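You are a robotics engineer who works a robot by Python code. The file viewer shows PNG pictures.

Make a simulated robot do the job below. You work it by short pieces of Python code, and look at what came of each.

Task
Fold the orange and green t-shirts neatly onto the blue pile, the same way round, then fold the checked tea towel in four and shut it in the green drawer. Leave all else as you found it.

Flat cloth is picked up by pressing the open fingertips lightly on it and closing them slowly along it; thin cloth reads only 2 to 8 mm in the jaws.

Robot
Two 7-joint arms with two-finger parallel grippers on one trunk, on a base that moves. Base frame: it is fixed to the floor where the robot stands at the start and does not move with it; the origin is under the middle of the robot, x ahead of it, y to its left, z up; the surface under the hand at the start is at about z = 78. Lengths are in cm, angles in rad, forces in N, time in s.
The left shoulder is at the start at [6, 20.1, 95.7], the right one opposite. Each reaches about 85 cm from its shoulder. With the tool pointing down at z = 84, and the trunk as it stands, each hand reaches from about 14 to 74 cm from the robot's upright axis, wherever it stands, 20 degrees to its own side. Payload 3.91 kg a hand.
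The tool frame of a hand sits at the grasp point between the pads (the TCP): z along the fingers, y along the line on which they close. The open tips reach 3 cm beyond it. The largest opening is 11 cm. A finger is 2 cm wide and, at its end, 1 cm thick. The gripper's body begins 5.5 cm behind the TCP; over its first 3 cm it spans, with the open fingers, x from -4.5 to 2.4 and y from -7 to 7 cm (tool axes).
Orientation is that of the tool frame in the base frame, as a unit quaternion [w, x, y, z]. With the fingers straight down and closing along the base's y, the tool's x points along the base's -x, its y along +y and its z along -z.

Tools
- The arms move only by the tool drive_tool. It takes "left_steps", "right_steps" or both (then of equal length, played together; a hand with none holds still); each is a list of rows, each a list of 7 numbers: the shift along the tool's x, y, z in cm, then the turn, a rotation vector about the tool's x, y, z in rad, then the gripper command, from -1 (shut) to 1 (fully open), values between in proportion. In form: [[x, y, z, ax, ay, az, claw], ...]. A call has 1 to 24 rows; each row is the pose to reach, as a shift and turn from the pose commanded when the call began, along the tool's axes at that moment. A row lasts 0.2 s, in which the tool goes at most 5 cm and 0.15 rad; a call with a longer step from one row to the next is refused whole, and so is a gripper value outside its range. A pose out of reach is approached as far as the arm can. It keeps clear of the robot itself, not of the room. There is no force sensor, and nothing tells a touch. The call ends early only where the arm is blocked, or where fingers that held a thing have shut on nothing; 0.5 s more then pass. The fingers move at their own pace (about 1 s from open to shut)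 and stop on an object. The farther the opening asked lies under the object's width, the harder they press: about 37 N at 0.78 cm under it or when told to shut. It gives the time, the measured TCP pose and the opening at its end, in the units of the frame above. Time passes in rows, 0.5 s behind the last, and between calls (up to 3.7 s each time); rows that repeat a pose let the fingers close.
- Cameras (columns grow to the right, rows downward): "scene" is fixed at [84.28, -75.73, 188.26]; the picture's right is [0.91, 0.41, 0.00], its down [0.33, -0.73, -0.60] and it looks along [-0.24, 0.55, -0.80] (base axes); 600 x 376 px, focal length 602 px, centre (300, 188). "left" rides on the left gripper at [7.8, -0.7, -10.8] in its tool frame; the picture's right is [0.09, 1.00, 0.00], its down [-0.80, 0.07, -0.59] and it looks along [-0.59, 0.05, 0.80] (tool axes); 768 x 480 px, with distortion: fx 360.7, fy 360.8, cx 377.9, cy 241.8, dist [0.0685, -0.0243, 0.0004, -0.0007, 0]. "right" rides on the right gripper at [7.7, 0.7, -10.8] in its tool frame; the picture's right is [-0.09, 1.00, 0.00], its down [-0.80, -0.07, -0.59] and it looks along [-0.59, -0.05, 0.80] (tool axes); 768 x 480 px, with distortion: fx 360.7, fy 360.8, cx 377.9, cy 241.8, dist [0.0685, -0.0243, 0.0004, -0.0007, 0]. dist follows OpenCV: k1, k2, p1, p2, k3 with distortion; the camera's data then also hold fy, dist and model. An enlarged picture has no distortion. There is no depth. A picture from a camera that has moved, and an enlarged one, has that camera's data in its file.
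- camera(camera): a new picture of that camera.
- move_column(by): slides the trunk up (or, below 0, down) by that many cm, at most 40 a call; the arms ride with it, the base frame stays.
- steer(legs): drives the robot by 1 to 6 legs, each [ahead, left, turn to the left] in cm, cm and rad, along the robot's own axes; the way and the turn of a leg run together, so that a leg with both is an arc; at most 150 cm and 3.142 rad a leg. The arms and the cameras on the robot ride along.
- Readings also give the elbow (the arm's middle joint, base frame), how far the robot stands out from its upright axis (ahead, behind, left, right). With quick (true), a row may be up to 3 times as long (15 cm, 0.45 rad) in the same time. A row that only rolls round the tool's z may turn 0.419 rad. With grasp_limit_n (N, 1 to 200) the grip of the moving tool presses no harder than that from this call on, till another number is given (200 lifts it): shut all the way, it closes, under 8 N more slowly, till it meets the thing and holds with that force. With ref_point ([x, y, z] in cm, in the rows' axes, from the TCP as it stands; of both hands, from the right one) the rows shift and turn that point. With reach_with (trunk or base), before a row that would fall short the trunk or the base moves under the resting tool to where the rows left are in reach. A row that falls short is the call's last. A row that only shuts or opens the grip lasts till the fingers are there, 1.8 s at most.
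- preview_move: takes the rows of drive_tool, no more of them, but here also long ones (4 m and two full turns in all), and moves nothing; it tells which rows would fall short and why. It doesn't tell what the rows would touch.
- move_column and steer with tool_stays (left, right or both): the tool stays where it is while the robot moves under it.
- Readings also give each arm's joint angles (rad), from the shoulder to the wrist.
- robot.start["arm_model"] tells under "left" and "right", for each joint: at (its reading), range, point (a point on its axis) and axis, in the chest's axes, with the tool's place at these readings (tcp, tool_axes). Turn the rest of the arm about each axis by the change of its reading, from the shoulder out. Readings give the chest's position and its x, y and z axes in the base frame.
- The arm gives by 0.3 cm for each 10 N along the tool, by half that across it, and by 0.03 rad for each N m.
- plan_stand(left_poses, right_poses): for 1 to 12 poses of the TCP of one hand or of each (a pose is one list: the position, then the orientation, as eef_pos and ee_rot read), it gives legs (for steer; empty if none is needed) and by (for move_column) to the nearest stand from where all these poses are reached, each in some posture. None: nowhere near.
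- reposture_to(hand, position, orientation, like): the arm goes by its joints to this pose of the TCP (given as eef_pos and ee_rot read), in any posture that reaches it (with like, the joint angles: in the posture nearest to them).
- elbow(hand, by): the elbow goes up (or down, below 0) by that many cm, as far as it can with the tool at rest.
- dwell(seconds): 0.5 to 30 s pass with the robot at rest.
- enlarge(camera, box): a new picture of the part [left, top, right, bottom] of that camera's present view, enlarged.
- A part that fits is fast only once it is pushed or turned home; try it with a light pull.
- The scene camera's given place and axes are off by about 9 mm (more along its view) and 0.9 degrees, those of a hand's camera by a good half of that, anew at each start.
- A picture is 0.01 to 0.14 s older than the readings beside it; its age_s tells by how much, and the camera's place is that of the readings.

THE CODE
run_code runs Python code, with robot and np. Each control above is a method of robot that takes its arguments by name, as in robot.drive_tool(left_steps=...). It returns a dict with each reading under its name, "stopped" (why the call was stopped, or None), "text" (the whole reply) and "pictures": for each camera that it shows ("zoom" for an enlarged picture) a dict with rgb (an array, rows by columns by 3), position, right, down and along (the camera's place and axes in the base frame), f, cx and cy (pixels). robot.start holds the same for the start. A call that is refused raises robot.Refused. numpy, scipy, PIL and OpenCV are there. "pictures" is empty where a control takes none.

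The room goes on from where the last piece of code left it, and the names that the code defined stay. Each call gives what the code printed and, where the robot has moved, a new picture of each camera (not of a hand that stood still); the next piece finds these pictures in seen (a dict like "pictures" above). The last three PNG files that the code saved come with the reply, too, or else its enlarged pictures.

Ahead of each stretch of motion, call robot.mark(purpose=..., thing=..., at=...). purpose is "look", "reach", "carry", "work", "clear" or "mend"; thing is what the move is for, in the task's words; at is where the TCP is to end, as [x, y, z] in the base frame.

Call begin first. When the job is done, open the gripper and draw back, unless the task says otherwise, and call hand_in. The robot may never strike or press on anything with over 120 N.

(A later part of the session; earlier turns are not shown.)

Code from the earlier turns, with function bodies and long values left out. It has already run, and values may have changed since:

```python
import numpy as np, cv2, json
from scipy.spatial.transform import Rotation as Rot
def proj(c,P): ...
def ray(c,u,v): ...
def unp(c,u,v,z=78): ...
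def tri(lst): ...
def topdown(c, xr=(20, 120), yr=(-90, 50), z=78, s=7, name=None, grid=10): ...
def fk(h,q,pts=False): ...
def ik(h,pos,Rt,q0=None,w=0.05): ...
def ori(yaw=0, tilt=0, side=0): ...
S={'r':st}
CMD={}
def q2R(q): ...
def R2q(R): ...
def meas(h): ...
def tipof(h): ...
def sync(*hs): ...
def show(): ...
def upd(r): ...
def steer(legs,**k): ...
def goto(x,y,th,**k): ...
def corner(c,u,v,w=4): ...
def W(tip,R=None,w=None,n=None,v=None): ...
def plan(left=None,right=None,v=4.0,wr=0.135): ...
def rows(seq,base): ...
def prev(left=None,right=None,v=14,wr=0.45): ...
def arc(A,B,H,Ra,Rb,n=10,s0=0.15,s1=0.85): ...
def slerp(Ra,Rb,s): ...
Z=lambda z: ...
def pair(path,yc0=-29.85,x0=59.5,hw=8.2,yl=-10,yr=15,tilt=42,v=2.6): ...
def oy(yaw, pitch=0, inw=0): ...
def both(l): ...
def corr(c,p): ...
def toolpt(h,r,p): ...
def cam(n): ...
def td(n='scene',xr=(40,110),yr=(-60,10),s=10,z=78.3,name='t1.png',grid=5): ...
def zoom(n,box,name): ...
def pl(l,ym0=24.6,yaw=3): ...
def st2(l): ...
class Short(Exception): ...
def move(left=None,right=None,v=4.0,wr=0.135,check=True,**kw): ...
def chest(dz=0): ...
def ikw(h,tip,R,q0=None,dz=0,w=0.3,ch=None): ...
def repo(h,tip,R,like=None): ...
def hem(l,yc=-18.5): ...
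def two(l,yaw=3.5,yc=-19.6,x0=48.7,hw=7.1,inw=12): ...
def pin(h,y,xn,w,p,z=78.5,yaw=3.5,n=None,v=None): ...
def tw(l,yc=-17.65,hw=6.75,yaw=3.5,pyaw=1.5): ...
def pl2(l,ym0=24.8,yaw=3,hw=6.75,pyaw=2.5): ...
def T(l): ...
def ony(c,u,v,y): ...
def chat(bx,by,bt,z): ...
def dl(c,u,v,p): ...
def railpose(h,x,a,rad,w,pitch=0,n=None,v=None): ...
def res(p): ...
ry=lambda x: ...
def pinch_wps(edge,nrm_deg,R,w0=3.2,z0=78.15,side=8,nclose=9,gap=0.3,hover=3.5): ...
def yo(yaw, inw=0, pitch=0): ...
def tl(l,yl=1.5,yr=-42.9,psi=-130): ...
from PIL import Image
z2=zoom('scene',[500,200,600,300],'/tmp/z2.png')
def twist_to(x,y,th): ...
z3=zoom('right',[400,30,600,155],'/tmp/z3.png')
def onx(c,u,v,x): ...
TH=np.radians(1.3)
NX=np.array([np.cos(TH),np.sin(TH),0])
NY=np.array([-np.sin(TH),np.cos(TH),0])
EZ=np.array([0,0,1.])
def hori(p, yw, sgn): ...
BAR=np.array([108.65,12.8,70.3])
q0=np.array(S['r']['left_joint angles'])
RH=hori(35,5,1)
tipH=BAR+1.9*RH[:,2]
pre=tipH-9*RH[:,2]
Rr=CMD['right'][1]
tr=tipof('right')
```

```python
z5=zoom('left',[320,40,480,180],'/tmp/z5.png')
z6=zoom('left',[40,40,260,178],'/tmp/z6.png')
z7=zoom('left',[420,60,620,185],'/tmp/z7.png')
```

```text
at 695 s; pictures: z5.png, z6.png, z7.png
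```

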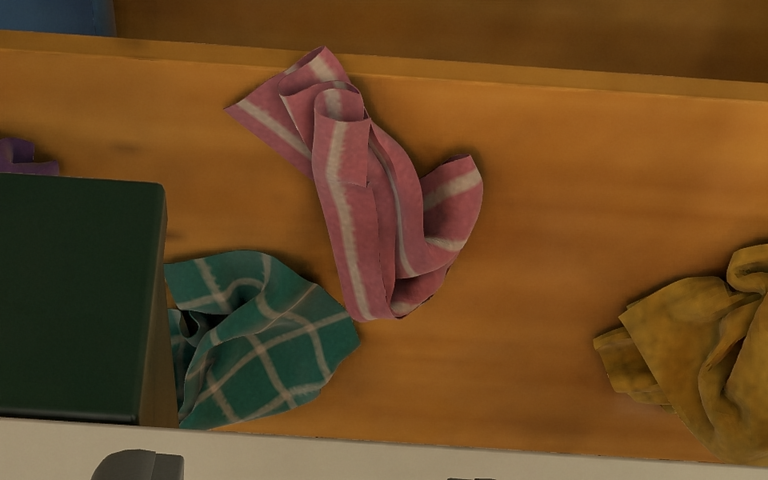

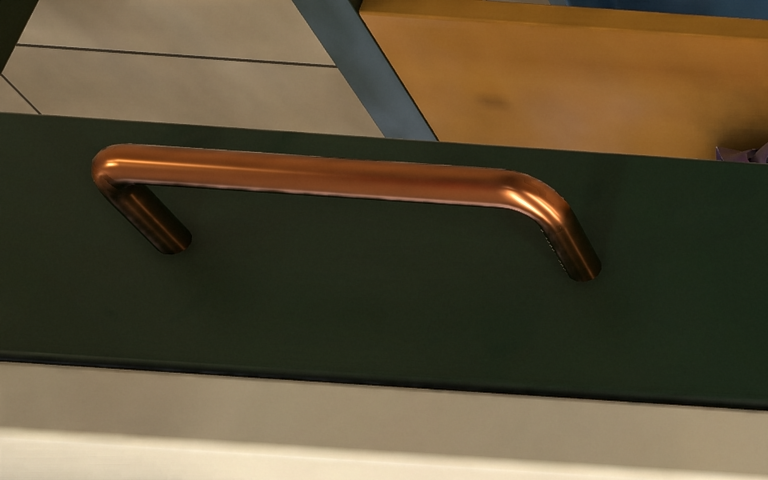

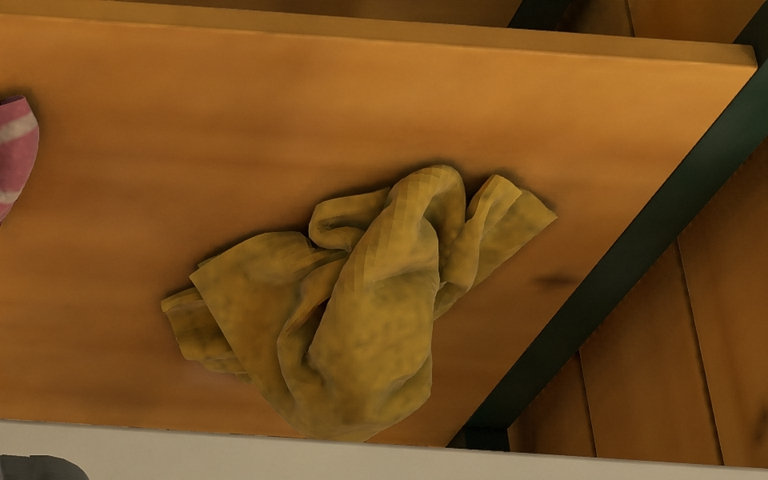

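```python
print('near corner',T([(z6,535,198),(z2,408,275),(z3,284,166)]),'far corner',T([(z6,112,165),(z2,441,100)]))
print('bar at x=108.65',onx(z6,320,175,108.65),'thickness',onx(z6,320,156,108.65),onx(z6,320,195,108.65))
print('posts',onx(z6,583,268,105.2),onx(z6,175,240,104.9),'front bottom',onx(z6,600,152,105.2),'front top',onx(z6,600,396,105.2))
print('teal',np.round(unp(z5,360,345,48),1),np.round(unp(z5,170,270,48),1),np.round(unp(z5,200,425,48),1))
for sgn,p,yw in ((1,35,5),(1,45,10),(1,45,20),(1,50,20)):
    R=hori(p,yw,sgn); t=BAR+1.9*R[:,2]
    print(sgn,p,yw); prev(left=[W(t-9*R[:,2],R,4.5),W(t)]+[W(t+k*NX) for k in (12,20,24,26,28,30)],right=[W([131,43,tr[2]+2],Rr)])
```

```text
near corner (array([108.8,   6.4,  70.2]), array([0.2 , 0.15, 0.15])) far corner (array([108.3,  19.7,  69.9]), array([0.22, 0.22]))
bar at x=108.65 [108.6  13.   69.8] thickness [108.6  13.2  69. ] [108.6  12.8  70.6]
posts [105.2   6.   69.8] [104.9  19.7  69.8] front bottom [105.2   6.5  64.7] front top [105.2   4.4  74.8]
teal [ 75.2 -18.5  48. ] [80.7 -6.6 48. ] [64.6 -8.3 48. ]
1 35 5
left hand would fall short: row 9, 10, 11 (row 9: the arm would meet the robot's body; short by 2.0 cm and 0.0 rad; the last pose is in reach with the trunk moved by -5.0 cm; with reach_with the robot looks for a place from which the rows are in reach)
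1 45 10
left hand would fall short: row 11 (row 11: the arm would meet the robot's body; short by 0.9 cm and 0.0 rad; the last pose is in reach with the trunk moved by -5.0 cm; with reach_with the robot looks for a place from which the rows are in reach)
1 45 20
left hand would fall short: row 11 (row 11: the arm would meet the robot's body; short by 1.0 cm and 0.0 rad; the last pose is in reach with the trunk moved by -5.0 cm; with reach_with the robot looks for a place from which the rows are in reach)
1 50 20
every row is in reach
at 695 s; pictures: scene
```

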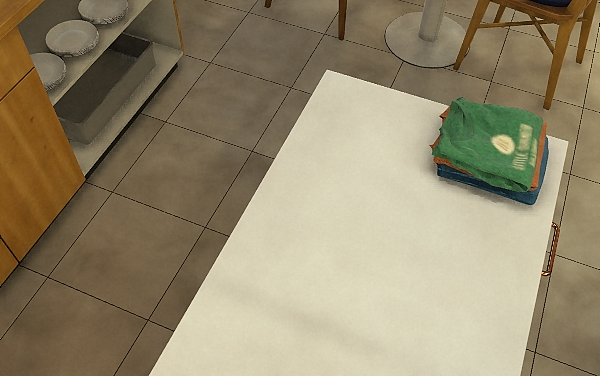

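```python
BAR=np.array([108.6,13.0,70.0]); RH=hori(43,12,1); tipH=BAR+1.7*RH[:,2]; pre=tipH-7*RH[:,2]
robot.mark(purpose='reach',thing='green drawer handle',at=[float(x) for x in pre-3*RH[:,2]])
move(left=[W(pre,RH,3.0)],right=[W([131,43,tr[2]+2],Rr)],v=3.0); show()
```

```text
left 12 rows; err [-0.01  0.08 -0.07] [ 0.001 -0.    -0.   ] w 3.03
right 12 rows; err [-0.03 -0.1  -0.11] [-0.002 -0.002 -0.002] w 0.36
left tip [112.41  12.07  73.47] z [-0.72  0.19 -0.67] w 3.03 q [-0.278, 1.021, 0.173, 1.836, -2.417, 0.632, 0.859] elb [136.5, -9.4, 114.5]
right tip [130.98  42.89 101.96] z [-0.26  0.   -0.97] w 0.36 q [0.339, -0.152, 0.215, 1.754, -0.291, 1.23, -0.093] elb [168.2, 39.9, 127.2]
base [169.8, 9.8, -3.126] chest [169.76, 9.98, 95.17] out [59.0, 29.0, 29.0, 39.0] t 698.7 stopped None
at 699 s; pictures: scene, right, left
```

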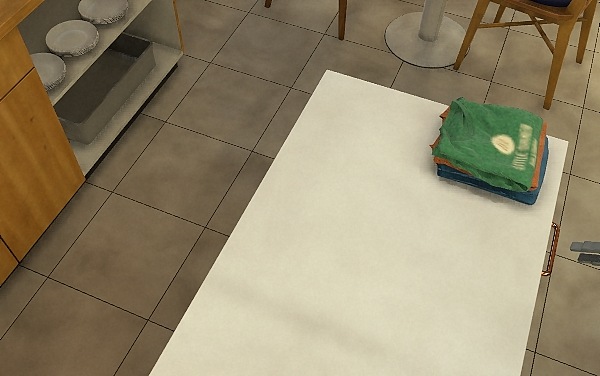

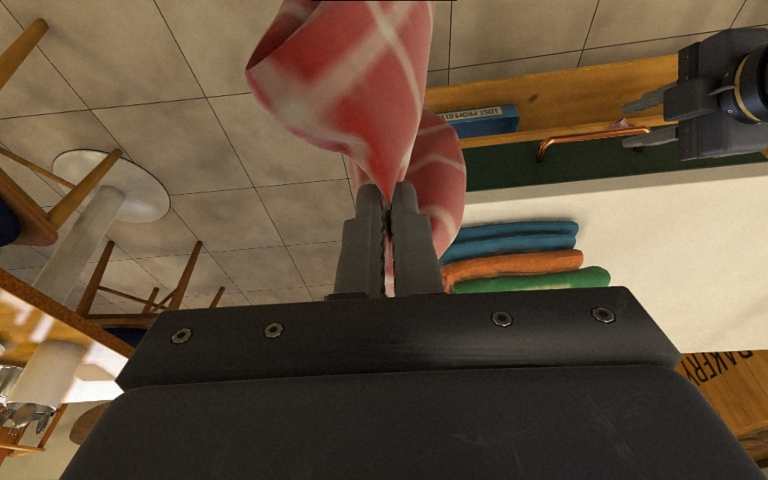

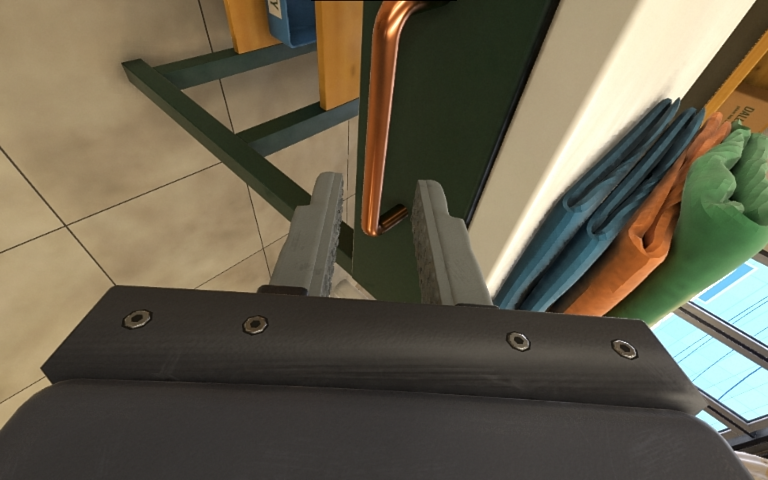

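```python
c=cam('left'); print(np.round(proj(c,np.array([BAR,BAR+3*NY,BAR-3*NY])),1))
for (u,v) in ((378,130),(373,190),(383,60)):
    print(onx(c,u,v,108.6), np.round(unp(c,u,v,70),1))
```

```text
[[380.9 146.8]
 [376.4 189.2]
 [386.6  92.8]]
[108.6  12.2  69.7] [109.   11.9  70. ]
[108.6  16.2  69.8] [108.8  15.9  70. ]
[108.6   8.7  69.5] [109.2   8.4  70. ]
at 701 s; pictures: none, as the robot has not moved
```

```python
BAR=np.array([108.72,13.0,69.87]); tipH=BAR+1.7*RH[:,2]
robot.mark(purpose='reach',thing='green drawer handle',at=[float(x) for x in tipH-3*RH[:,2]])
move(left=[W(tipH,RH,3.0,v=2.0),W(None,None,3.0,n=1),W(None,None,0.0,n=1)])
print('grip',S['r']['left_grip_width'])
if 0.7<S['r']['left_grip_width']<1.8:
    robot.mark(purpose='work',thing='green drawer (pull open)',at=[float(x) for x in tipH+12*NX-3*RH[:,2]])
    move(left=[W(tipH+2*NX,v=0.8),W(tipH+12*NX,v=2.0)])
show()
```

```text
left 6 rows; err [-0.09  0.07 -0.02] [ 0.003 -0.001  0.004] w 1.17
grip 1.17
left 8 rows; err [-0.51  0.21 -0.03] [0.006 0.009 0.008] w 1.17
left tip [118.96  13.8   68.73] z [-0.73  0.19 -0.66] w 1.17 q [-0.279, 1.166, 0.241, 1.976, -2.548, 0.911, 1.035] elb [134.3, -7.4, 110.7]
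right tip [130.99  42.95 101.95] z [-0.26  0.   -0.97] w 0.36 q [0.34, -0.154, 0.213, 1.756, -0.291, 1.23, -0.094] elb [168.3, 39.9, 127.2]
base [169.81, 9.8, -3.126] chest [169.7, 10.03, 95.21] out [52.0, 29.0, 29.0, 39.0] t 704.9 stopped None
at 705 s; pictures: scene, left
```

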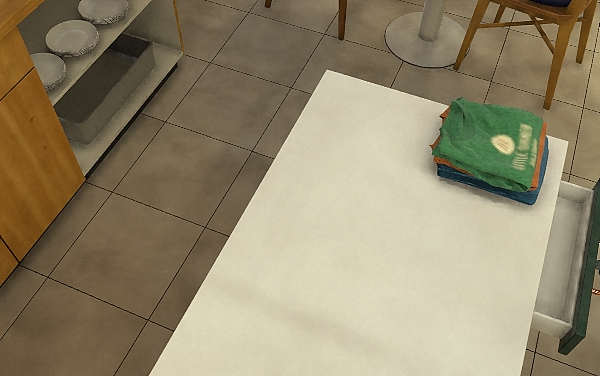

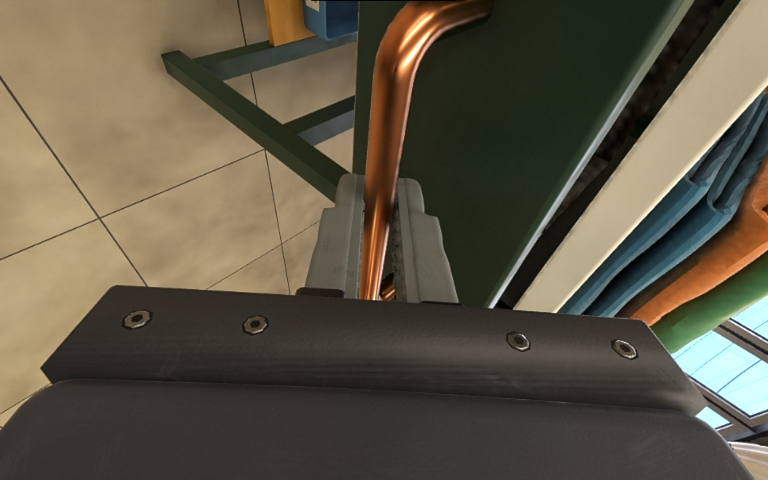

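```python
robot.mark(purpose='work',thing='green drawer (pull open)',at=[float(x) for x in tipH+23*NX-3*RH[:,2]])
move(left=[W(tipH+20*NX,v=2.0),W(tipH+23*NX,v=1.0)])
show()
```

```text
left 7 rows; err [-0.58  0.34 -0.04] [0.008 0.01  0.007] w 1.17
left tip [129.89  14.18  68.73] z [-0.73  0.19 -0.66] w 1.17 q [-0.386, 1.237, 0.323, 2.241, -2.506, 1.248, 1.213] elb [134.5, -3.3, 109.7]
right tip [130.96  42.96 101.93] z [-0.26 -0.   -0.97] w 0.36 q [0.339, -0.154, 0.215, 1.756, -0.291, 1.23, -0.093] elb [168.3, 39.9, 127.2]
base [169.8, 9.8, -3.126] chest [169.69, 10.06, 95.2] out [44.0, 29.0, 29.0, 39.0] t 706.8 stopped None
at 707 s; pictures: scene, left
```

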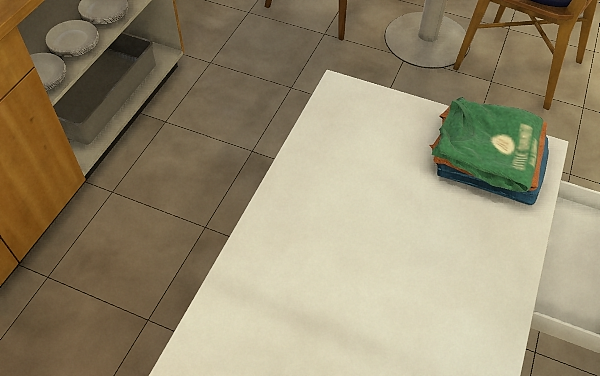

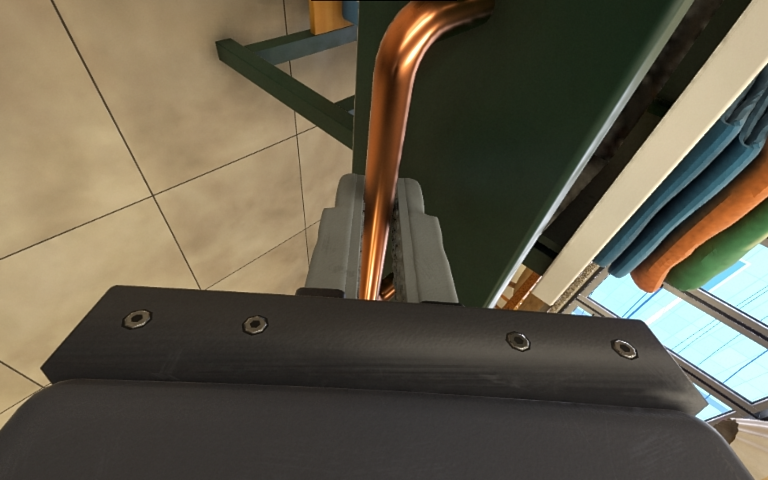

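```python
c=cam('right'); Image.fromarray(c['rgb']).save('/tmp/r.png')
z8=zoom('right',[430,0,768,211],'/tmp/z8.png')
z9=zoom('scene',[440,170,600,376],'/tmp/z9.png')
prev(left=[W(tipH+k*NX) for k in (25,27,28,29,30,31,32)])
```

```text
left hand would fall short: row 3, 4, 5, 6, 7 (row 3: the arm would meet the robot's body; short by 0.5 cm and 0.0 rad; the last pose is in reach with the trunk moved by -10.0 cm; with reach_with the robot looks for a place from which the rows are in reach)
at 707 s; pictures: scene, r.png, z8.png, z9.png
```

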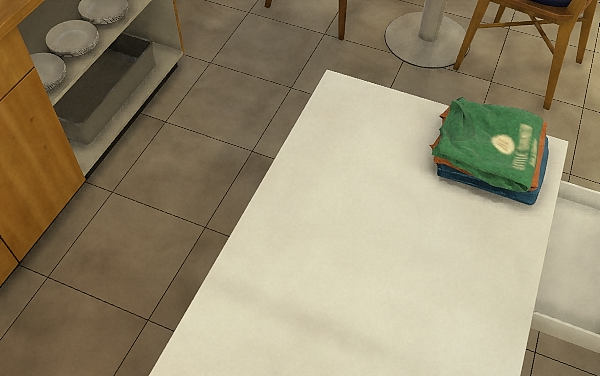

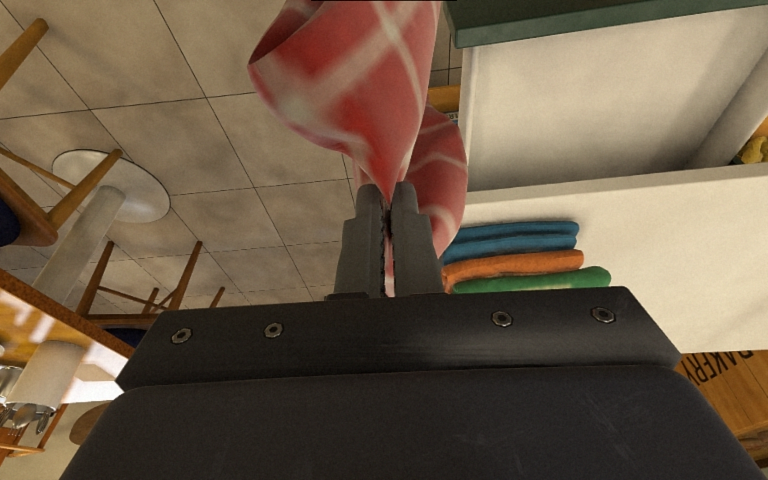

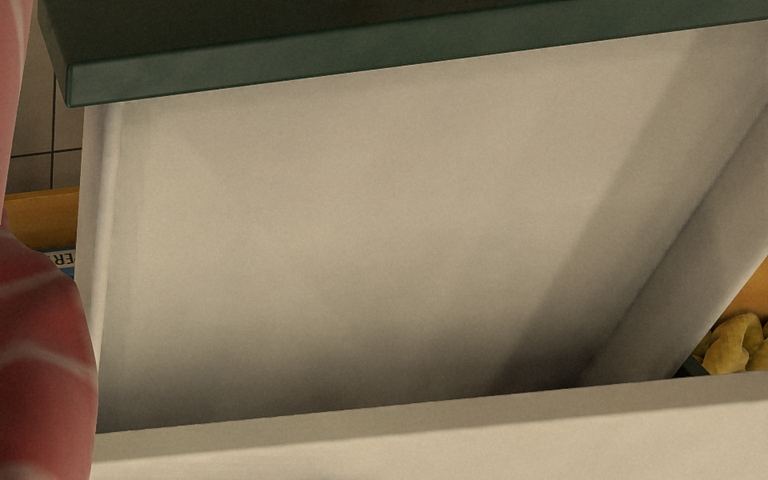

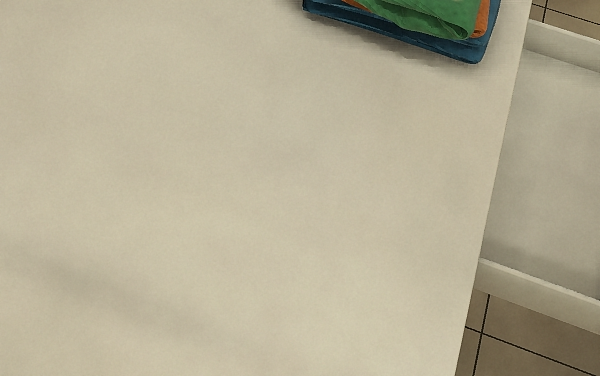

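```python
def hp(k,p,yw=12):
    R=hori(p,yw,1); return W(BAR+k*NX+1.7*R[:,2],R,v=1.0)
prev(left=[hp(27,50),hp(29,53),hp(31,56),hp(33,58)])
robot.mark(purpose='work',thing='green drawer (pull open)',at=[float(x) for x in tipH+31*NX-3*RH[:,2]])
for k,p in ((26,48),(29,52),(31.5,56)):
    move(left=[hp(k,p)],grasp_limit_n=22)
    e=meas('left')[0]-CMD['left'][0]
    if e[0]<-0.95 or S['r']['left_grip_width']<0.9 or S['r']['left_grip_width']>1.4: print('stop at',k); break
show()
```

```text
left hand would fall short: row 12, 13, 14 (row 12: the arm would meet the robot's body; short by 0.3 cm and 0.0 rad; the last pose is in reach with the trunk moved by -5.0 cm; with reach_with the robot looks for a place from which the rows are in reach)
left 4 rows; err [-0.55  0.37 -0.  ] [0.011 0.019 0.007] w 1.17
left 4 rows; err [-0.54  0.4   0.03] [0.013 0.018 0.003] w 1.2
Traceback (most recent call last):
  File "code225", line 6, in <module>
    move(left=[hp(k,p)],grasp_limit_n=22)
    ~~~~^^^^^^^^^^^^^^^^^^^^^^^^^^^^^^^^^
  File "code55", line 9, in move
    if 'every row is in reach' not in t: raise Short(f'chunk at {i}/{N}: '+t)
                                         ^^^^^^^^^^^^^^^^^^^^^^^^^^^^^^^^^^^^
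Short: chunk at 0/3: left hand would fall short: row 3 (row 3: the arm would meet the robot's body; short by 0.3 cm and 0.017 rad; the last pose is in reach with the trunk moved by -5.0 cm; with reach_with the robot looks for a place from which the rows are in reach)
at 709 s; pictures: scene, left
```

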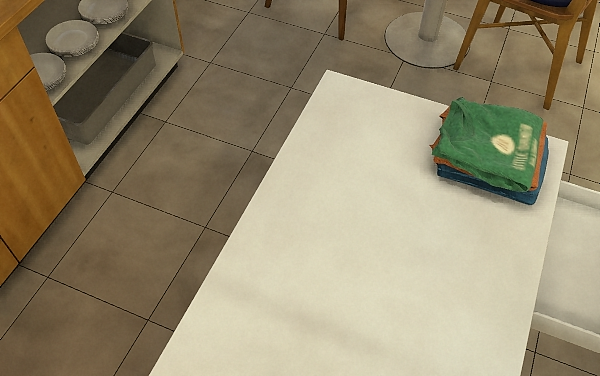

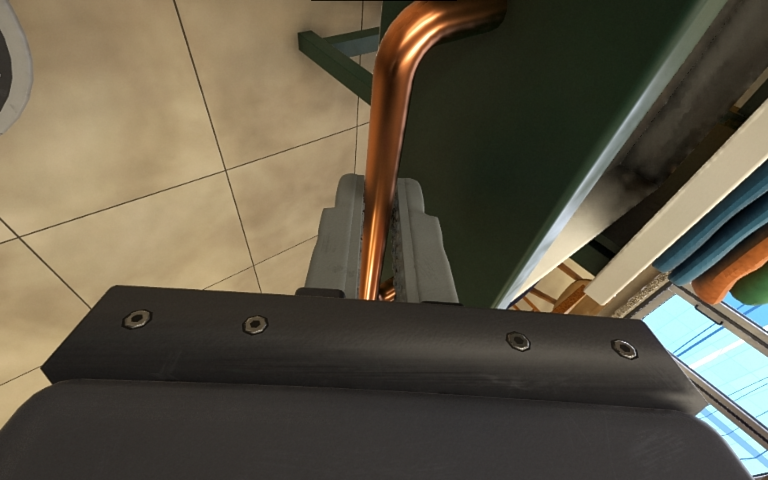

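```python
robot.mark(purpose='work',thing='green drawer (pull open)',at=[float(x) for x in meas('left')[0]+4*NX])
p0=meas('left')[0]; b0=np.array(S['r']['robot x, y, heading'])
r=steer([[-4.0,0.0,0.0]]); print(r['stopped']); show()
print('hand moved',np.round(meas('left')[0]-p0,2),'base',np.array(S['r']['robot x, y, heading'])-b0)
c=cam('right'); Image.fromarray(c['rgb']).save('/tmp/r.png')
```

```text
None
left tip [140.55  14.57  68.63] z [-0.61  0.21 -0.76] w 1.17 q [-0.415, 1.223, 0.433, 2.347, -2.365, 1.216, 1.248] elb [138.9, -2.6, 110.4]
right tip [134.87  43.02 101.95] z [-0.26  0.   -0.97] w 0.36 q [0.339, -0.15, 0.215, 1.754, -0.293, 1.23, -0.091] elb [172.1, 40.0, 127.2]
base [173.65, 9.79, -3.124] chest [173.68, 10.13, 95.2] out [43.0, 29.0, 29.0, 39.0] t 710.3 stopped None
hand moved [4.42 0.14 0.02] base [ 3.85e+00 -1.00e-02  2.00e-03]
at 710 s; pictures: scene, right, left, r.png
```

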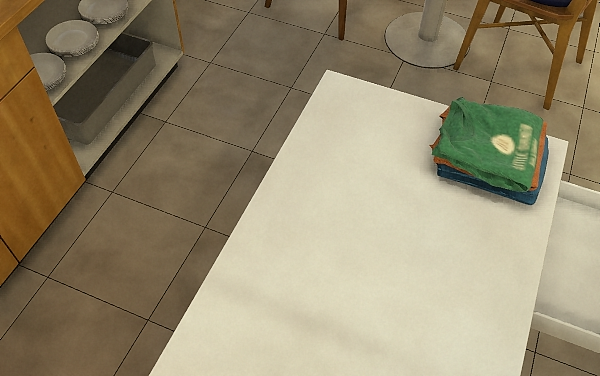

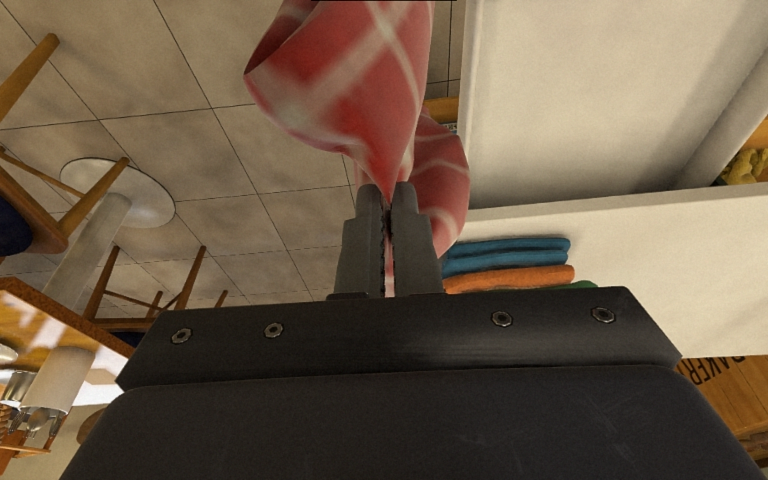

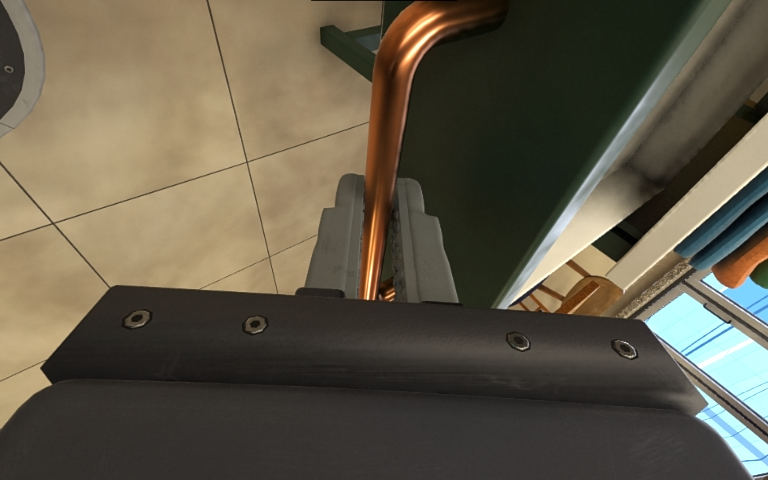

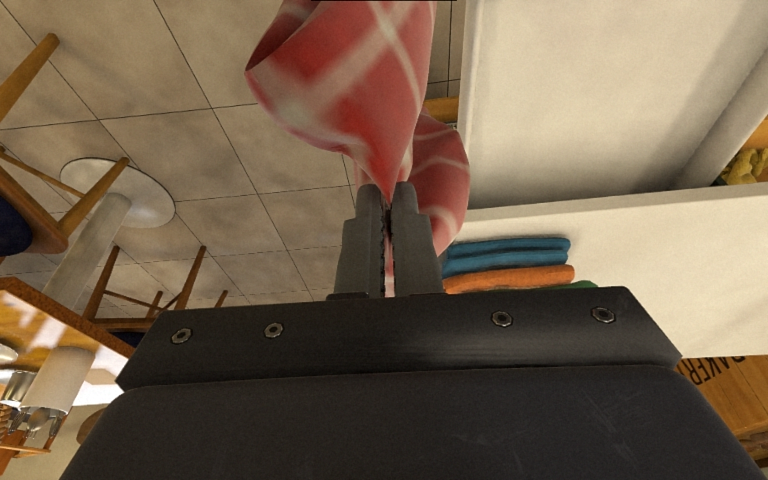

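```python
BARo=tipof('left')-1.7*meas('left')[1][:,2]; print('bar now',np.round(BARo,2))
Rl=CMD['left'][1]; t0=tipof('left')
RV=ori(100,50)
wl=[W(None,None,3.0,n=3),W(t0-3.2*Rl[:,2],Rl,3.0,v=2),W([141,8,82],hori(60,25,1),3.0),W([126,-22,92],RV,3.0)]
prev(left=wl)
q=np.array(S['r']['left_joint angles'])
for w in wl[1:]:
    q,e,el=ikw('left',w['tip'],w['R'],q); print(q,e,el)
```

```text
bar now [141.59  14.22  69.93]
every row is in reach
[-0.44  1.16  0.49  2.42 -2.28  1.24  1.26] 0.0 [140.  -3. 113.]
[-0.17  0.35  0.41  2.55 -2.26  0.34  0.99] 0.01 [157. -19. 126.]
[ 0.55  0.49  0.03  1.37 -2.64 -1.46  1.08] 0.01 [155. -28. 120.]
at 713 s; pictures: scene
```

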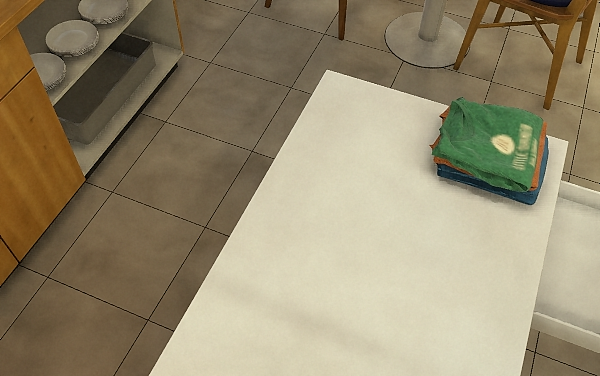

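```python
def simq(h,wps,v=3.0):
    o=plan(**{h:wps},v=v)[h]; q=np.array(S['r'][h+'_joint angles'])
    for i,(p,R,w) in enumerate(o):
        q,e,el=ikw(h,p+3*R[:,2],R,q)
        if i%2==1 or i==len(o)-1: print(i,np.round(p+3*R[:,2]),q,e,el)
RV=ori(105,42)
wl=[W(None,None,3.0,n=3),W(t0-3.2*Rl[:,2],Rl,3.0,v=2),W([141.5,6,82],hori(66,-5,1),3.0),W([132,-12,89],ori(105,8),3.0),W([126,-22,92],RV,3.0)]
simq('left',wl); prev(left=wl)
```

```text
1 [141.  15.  69.] [-0.41  1.22  0.43  2.34 -2.37  1.21  1.24] 0.0 [139.  -3. 110.]
3 [142.  14.  70.] [-0.43  1.19  0.46  2.38 -2.33  1.23  1.25] 0.0 [139.  -3. 111.]
5 [142.  12.  73.] [-0.41  1.02  0.55  2.43 -2.1   1.14  1.12] 0.0 [142.  -6. 116.]
7 [142.   9.  78.] [-0.32  0.78  0.67  2.39 -1.67  1.03  0.75] 0.0 [146. -12. 120.]
9 [142.   6.  82.] [-0.2   0.61  0.8   2.31 -1.29  1.09  0.36] 0.0 [149. -16. 123.]
11 [139.   2.  84.] [ 0.1   0.44  0.86  2.27 -1.11  0.97  0.02] 0.0 [154. -22. 123.]
13 [137.  -3.  86.] [ 0.38  0.34  0.92  2.18 -0.88  0.93 -0.36] 0.0 [158. -25. 124.]
15 [134.  -8.  87.] [ 0.6   0.32  0.95  2.03 -0.69  1.01 -0.67] 0.0 [160. -27. 123.]
17 [132. -12.  89.] [ 0.72  0.37  0.95  1.84 -0.57  1.16 -0.88] 0.0 [159. -29. 122.]
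19 [130. -16.  90.] [ 0.99  0.42  1.04  1.72 -0.38  1.14 -1.19] 0.0 [161. -32. 120.]
21 [127. -20.  91.] [ 1.15  0.56  1.11  1.55 -0.24  1.22 -1.41] 0.0 [161. -35. 117.]
22 [126. -22.  92.] [ 1.18  0.64  1.13  1.44 -0.19  1.28 -1.48] 0.0 [161. -37. 114.]
every row is in reach
at 713 s; pictures: scene
```

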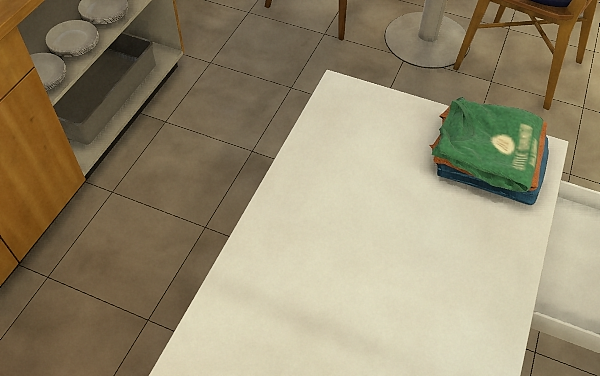

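```python
robot.mark(purpose='clear',thing='green drawer handle',at=[126,-24,94])
move(left=wl[:2],grasp_limit_n=200)
robot.mark(purpose='carry',thing='checked tea towel over the green drawer',at=[121,17,102])
Rr=ori(181.3,10)
move(left=wl[2:],right=[W([131,37,102]),W([124,24,100.5]),W([121,17,99],Rr)],v=3.5); sync('left'); show()
```

```text
left 5 rows; err [-0.03 -0.03 -0.02] [ 0.002 -0.003  0.005] w 2.97
left 16 rows; err [-0.03 -0.1  -0.12] [ 0.003 -0.001  0.002] w 2.97
right 16 rows; err [-0.01 -0.06  0.03] [ 0.004  0.002 -0.003] w 0.36
left tip [125.97 -22.1   91.89] z [-0.17  0.65 -0.74] w 2.97 q [1.206, 1.283, 1.967, 1.459, -1.025, 1.679, -0.915] elb [157.1, -42.2, 94.2]
right tip [120.98  16.95  99.03] z [-0.18  0.   -0.98] w 0.36 q [-0.157, 0.565, 0.476, 1.312, -0.651, 1.4, 0.679] elb [149.4, 36.9, 123.3]
base [173.65, 9.79, -3.124] chest [173.6, 9.89, 95.53] out [56.0, 29.0, 58.0, 35.0] t 720.6 stopped None
at 721 s; pictures: scene, right, left
```

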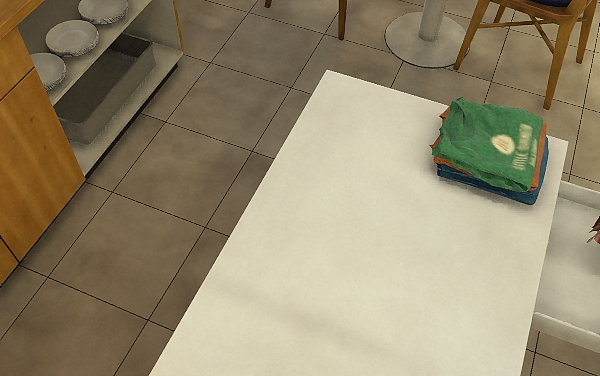

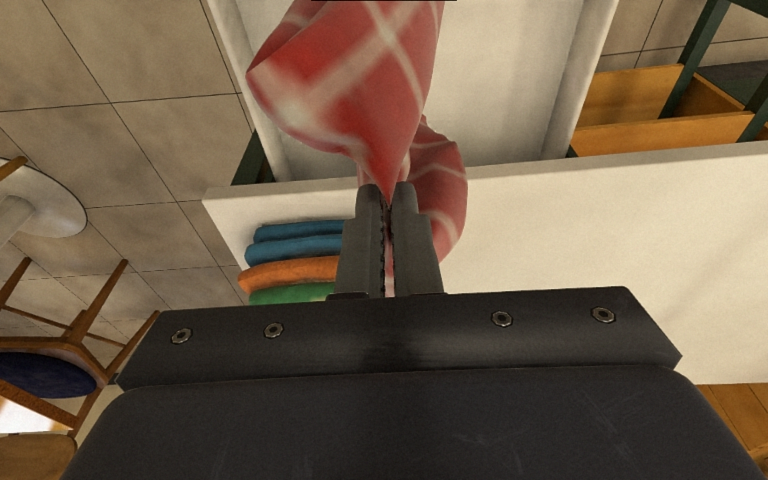

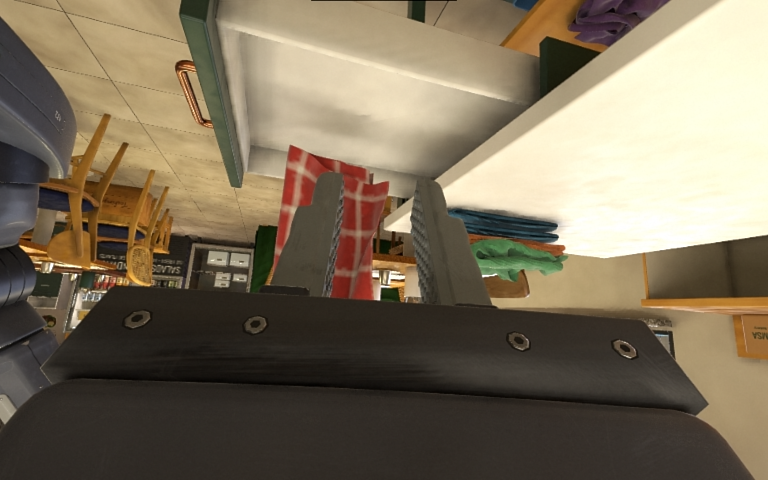

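```python
za=zoom('left',[200,110,470,300],'/tmp/za.png')
zb=zoom('left',[170,0,570,250],'/tmp/zb.png')
zc=zoom('right',[190,0,640,281],'/tmp/zc.png')
print(za['position'],zc['position'])
```

```text
[130.61849232 -36.24542034  96.92898622] [131.97711279  16.65960814 111.92474401]
at 723 s; pictures: za.png, zb.png, zc.png
```

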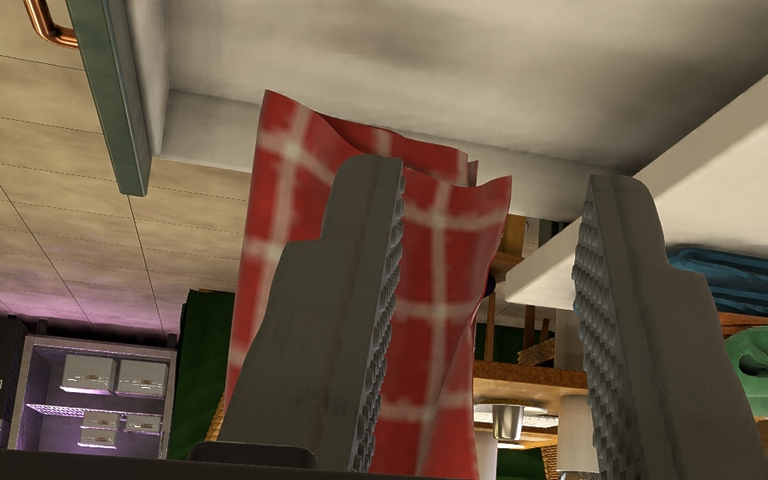

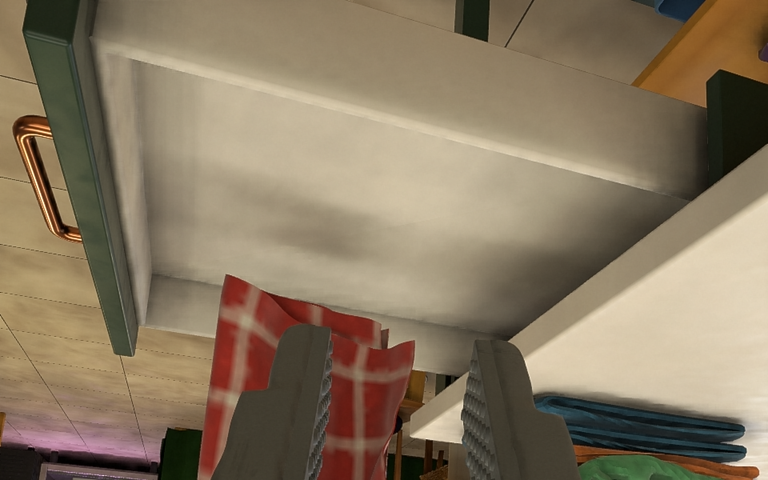

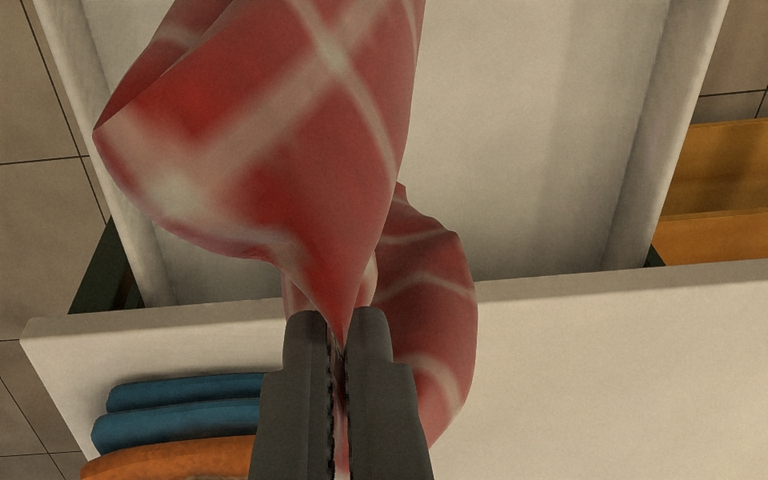

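```python
def pl(c,a,b):
    n=np.cross(ray(c,*a),ray(c,*b)); n/=np.linalg.norm(n); return n,n@c['position']
def linex(p1,p2,x):
    A=np.array([p1[0],p2[0],[1,0,0]]); return np.round(np.linalg.solve(A,[p1[1],p2[1],x]),2)
for nm,a,b in (('left wall top (outer)',pl(zb,(93,38),(700,188)),pl(zc,(728,0),(647,266))),
               ('right floor junction',pl(zb,(152,275),(510,338)),pl(zc,(78,0),(177,305))),
               ('right wall top outer',pl(zb,(140,327),(460,376)),pl(zc,(22,0),(143,305)))):
    print(nm,linex(a,b,112),linex(a,b,128))
for z in (66,66.5,67):
    print(z,'left junction',np.round(unp(zc,668,0,z),1),np.round(unp(zc,600,270,z),1),'front junction',np.round(unp(zb,152,275,z),1),np.round(unp(zb,135,62,z),1))
print('front top corners',np.round(unp(zb,25,25,74.8),1),np.round(unp(zb,66,42,74.8),1),np.round(unp(zb,113,354,74.8),1),np.round(unp(zb,133,356,74.8),1))
for y in (14,17,20):
    print(y,[np.round(ony(za,u,v,y),1) for u,v in ((266,90),(510,177),(467,152),(477,161),(228,400),(476,470))])
print('far corner',T([(za,510,177),(zc,402,183)]))
```

```text
left wall top (outer) [112.    -5.91  72.2 ] [128.    -5.03  72.12]
right floor junction [112.    31.3   67.14] [128.    31.87  67.09]
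right wall top outer [112.    32.4   72.11] [128.   33.3  72. ]
66 left junction [119.5  -5.   66. ] [99.3 -6.  66. ] front junction [134.4  34.6  66. ] [135.3   4.2  66. ]
66.5 left junction [119.6  -4.8  66.5] [99.6 -5.8 66.5] front junction [134.3  33.4  66.5] [135.2   3.6  66.5]
67 left junction [119.8  -4.6  67. ] [100.   -5.5  67. ] front junction [134.2  32.3  67. ] [135.2   2.9  67. ]
front top corners [138.2  -7.7  74.8] [136.7  -7.4  74.8] [136.9  34.6  74.8] [135.1  34.3  74.8]
14 [array([128.2,  14. ,  73.9]), array([113.3,  14. ,  76.4]), array([116.1,  14. ,  75.3]), array([115.5,  14. ,  75.8]), array([128.4,  14. ,  91.6]), array([114.4,  14. ,  94.3])]
17 [array([128.1,  17. ,  72.5]), array([112.3,  17. ,  75.2]), array([115.3,  17. ,  74.1]), array([114.6,  17. ,  74.5]), array([128.2,  17. ,  91.3]), array([113.4,  17. ,  94.1])]
20 [array([127.9,  20. ,  71.1]), array([111.2,  20. ,  74. ]), array([114.4,  20. ,  72.8]), array([113.7,  20. ,  73.3]), array([128.1,  20. ,  90.9]), array([112.4,  20. ,  94. ])]
far corner (array([113.9,  12.6,  77. ]), array([0.09, 0.09]))
at 723 s; pictures: none, as the robot has not moved
```

```python
Rd=ori(181.3,4)
def dp(y,z,x=120.8): return [x-(y-13)*0.023,y,z]
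wr_=[W(dp(3,101.5),v=3.5),W(dp(-8,101),Rd,v=3.0),W(dp(-10.5,98),v=1.8),W(dp(-9.5,93),v=2.5),W(dp(-4,88),v=2.5),W(dp(4,84),v=2.5),W(dp(12,81),v=2.5),W(dp(18,79),v=2.0),W(dp(21,78),v=1.5)]
prev(right=wr_+[W(dp(25,75)),W(dp(24,67.5))])
robot.mark(purpose='carry',thing='checked tea towel into the green drawer',at=dp(21,81))
move(right=wr_); show()
za=zoom('left',[200,20,500,208],'/tmp/za.png')
```

```text
right hand would fall short: row 10, 11, 12 (row 10: joint 4 at its end (1 is at the shoulder); short by 0.7 cm and 0.0 rad; another posture of the arm reaches the last pose; with reach_with the robot looks for a place from which the rows are in reach)
Traceback (most recent call last):
  File "code232", line 6, in <module>
    move(right=wr_); show()
    ~~~~^^^^^^^^^^^
  File "code55", line 9, in move
    if 'every row is in reach' not in t: raise Short(f'chunk at {i}/{N}: '+t)
                                         ^^^^^^^^^^^^^^^^^^^^^^^^^^^^^^^^^^^^
Short: chunk at 0/33: right hand would fall short: row 10, 11, 12 (row 10: joint 4 at its end (1 is at the shoulder); short by 0.7 cm and 0.0 rad; another posture of the arm reaches the last pose; with reach_with the robot looks for a place from which the rows are in reach)
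at 723 s; pictures: scene
```

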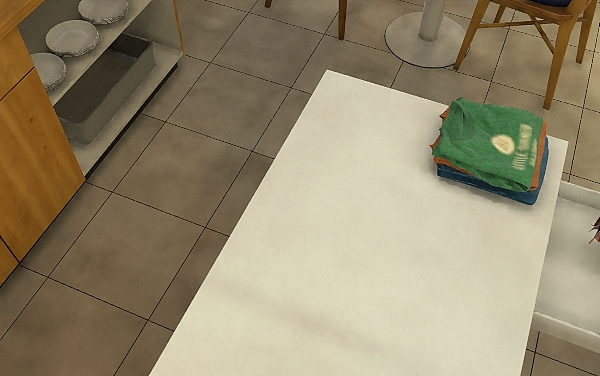

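```python
Re=ori(181.3,10,18)
wr_=[W(dp(3,101.5),ori(181.3,10,9),v=3.5),W(dp(-8,101),Re,v=3.0),W(dp(-10.5,98),Re,v=1.8),W(dp(-9.5,93),Re,v=2.5),W(dp(-4,88),ori(181.3,8,13),v=2.5),W(dp(4,84),ori(181.3,6,7),v=2.5),W(dp(12,81),Rd,v=2.5),W(dp(18,79),v=2.0),W(dp(21,78),v=1.5)]
prev(right=wr_+[W(dp(25,75)),W(dp(24,67.5))])
robot.mark(purpose='carry',thing='checked tea towel into the green drawer',at=dp(21,81))
move(right=wr_[:3]); move(right=wr_[3:]); show()
za=zoom('left',[200,20,500,208],'/tmp/za.png')
```

```text
every row is in reach
right 12 rows; err [ 0.05 -0.1  -0.03] [ 0.004 -0.001 -0.002] w 0.36
right 21 rows; err [-0.06  0.01  0.02] [ 0.005 -0.002 -0.001] w 0.36
left tip [125.96 -22.09  91.89] z [-0.17  0.65 -0.74] w 2.97 q [1.204, 1.278, 1.97, 1.456, -1.021, 1.682, -0.911] elb [157.0, -42.2, 94.1]
right tip [120.57  21.02  78.02] z [-0.07  0.   -1.  ] w 0.36 q [0.021, 0.796, 0.356, 1.553, -0.756, 0.991, 0.696] elb [143.2, 38.2, 117.3]
base [173.65, 9.79, -3.124] chest [173.58, 9.89, 95.22] out [57.0, 29.0, 58.0, 36.0] t 730.7 stopped None
at 731 s; pictures: scene, right, za.png
```

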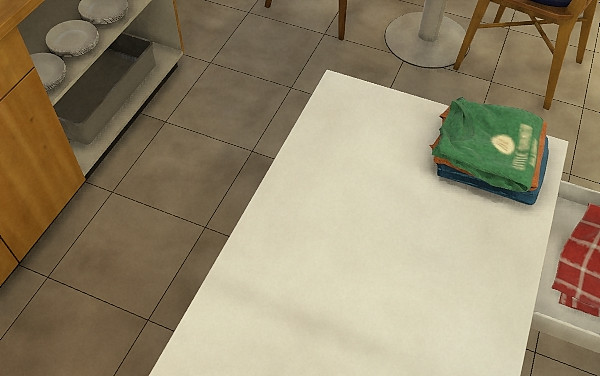

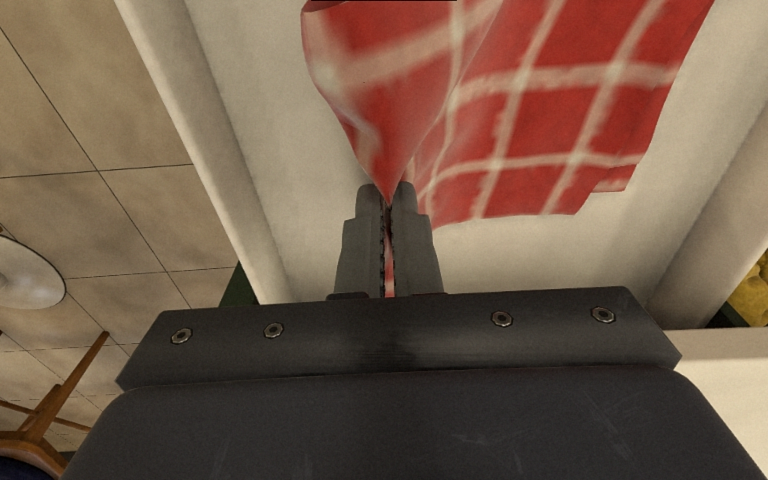

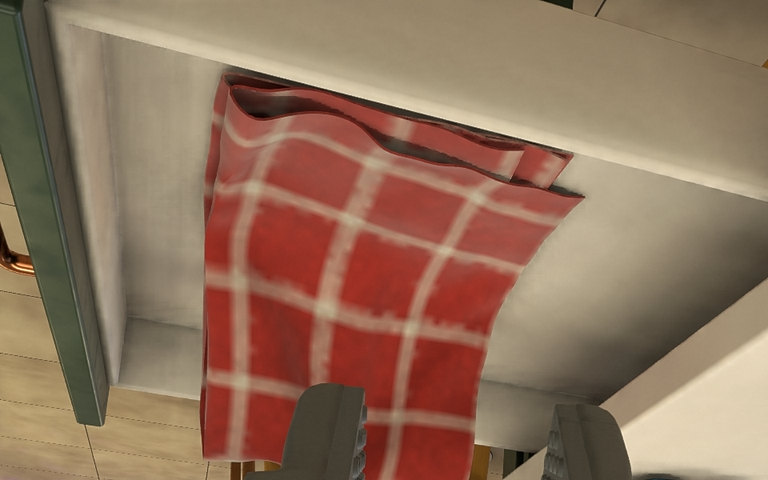

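```python
zs=zoom('scene',[510,180,600,330],'/tmp/zs.png')
zl=zoom('left',[260,140,420,240],'/tmp/zl.png')
cr=cam('right')
print('tail',[np.round(unp(za,u,v,67.3),1) for u,v in ((226,72),(573,153),(584,196))],[np.round(unp(cr,u,v,67.3),1) for u,v in ((626,190),(574,214),(713,0))])
print('near corner',T([(za,205,459),(cr,303,8)]))
```

```text
tail [array([129.9,   2.7,  67.3]), array([113.1,   1.7,  67.3]), array([110.9,   4.7,  67.3])] [array([113.2,   2. ,  67.3]), array([111.1,   5.3,  67.3]), array([125.6,   2.1,  67.3])]
near corner (array([128.2,  22.9,  79.5]), array([0.19, 0.19]))
at 731 s; pictures: zs.png, zl.png
```

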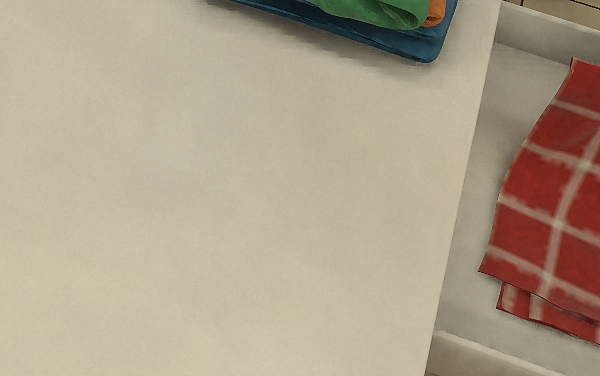

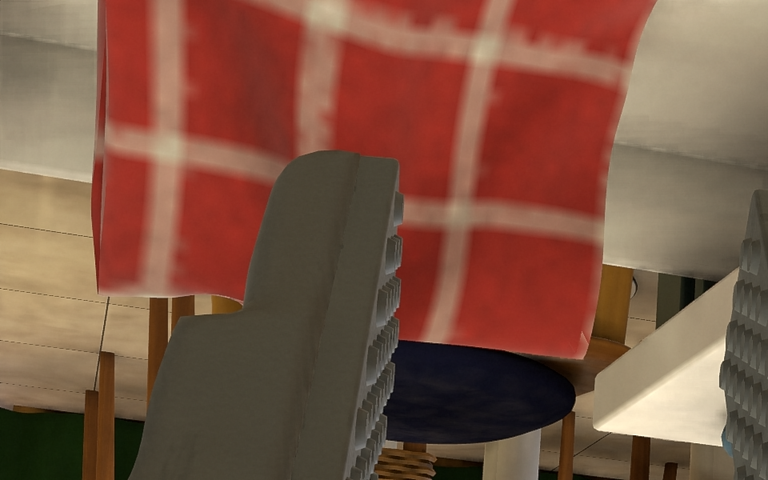

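```python
Rf=ori(181.3,4,14)
wr_=[W(dp(22.7,74.8),ori(181.3,4,6),v=1.8),W(dp(23.9,71),ori(181.3,4,11),v=1.5),W(dp(24.3,68.3),Rf,v=1.0)]
wo=[W(None,None,3.5,n=3),W(dp(25.6,72.5),Rf,4.0,v=1.5),W(dp(25,80,119.5),ori(181.3,0,8),4.0,v=3.0)]
prev(right=wr_+wo)
robot.mark(purpose='carry',thing='checked tea towel into the green drawer',at=dp(25,71.2))
move(right=wr_)
za=zoom('left',[200,20,500,208],'/tmp/za.png'); zs=zoom('scene',[510,180,600,330],'/tmp/zs.png')
```

```text
every row is in reach
right 9 rows; err [-0.14 -0.01  0.26] [0.002 0.006 0.002] w 0.36
at 733 s; pictures: scene, right, za.png, zs.png
```

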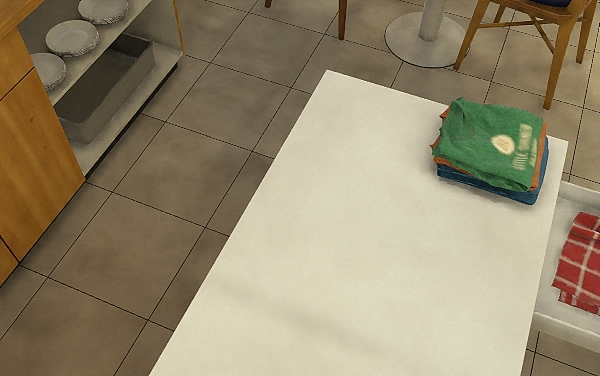

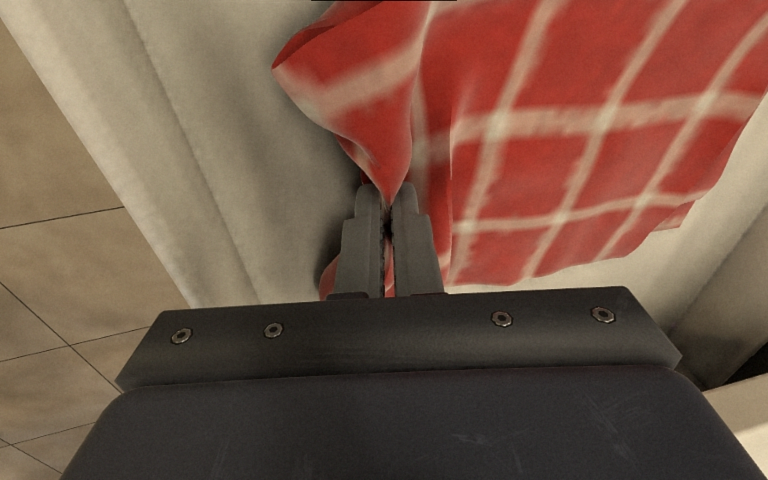

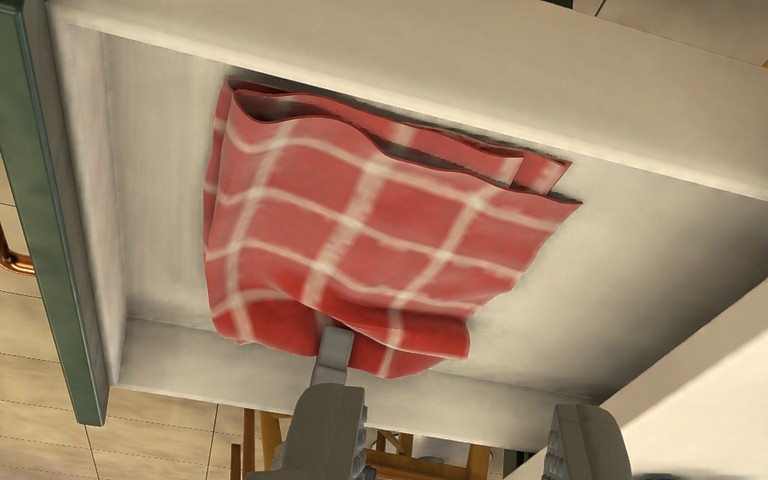

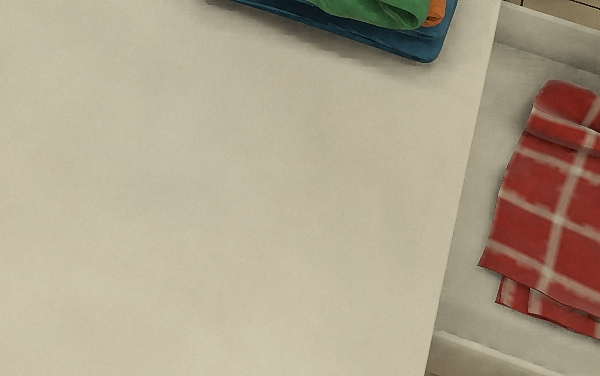

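```python
robot.mark(purpose='carry',thing='checked tea towel into the green drawer',at=dp(27,71.8))
move(right=[W(dp(24.9,69.2),v=0.8),W(dp(26.4,69.0),v=0.8)])
za=zoom('left',[200,20,500,208],'/tmp/za.png'); zs=zoom('scene',[510,180,600,330],'/tmp/zs.png')
```

```text
right 4 rows; err [-0.05  0.06  0.03] [0.004 0.002 0.001] w 0.36
at 735 s; pictures: scene, right, za.png, zs.png
```

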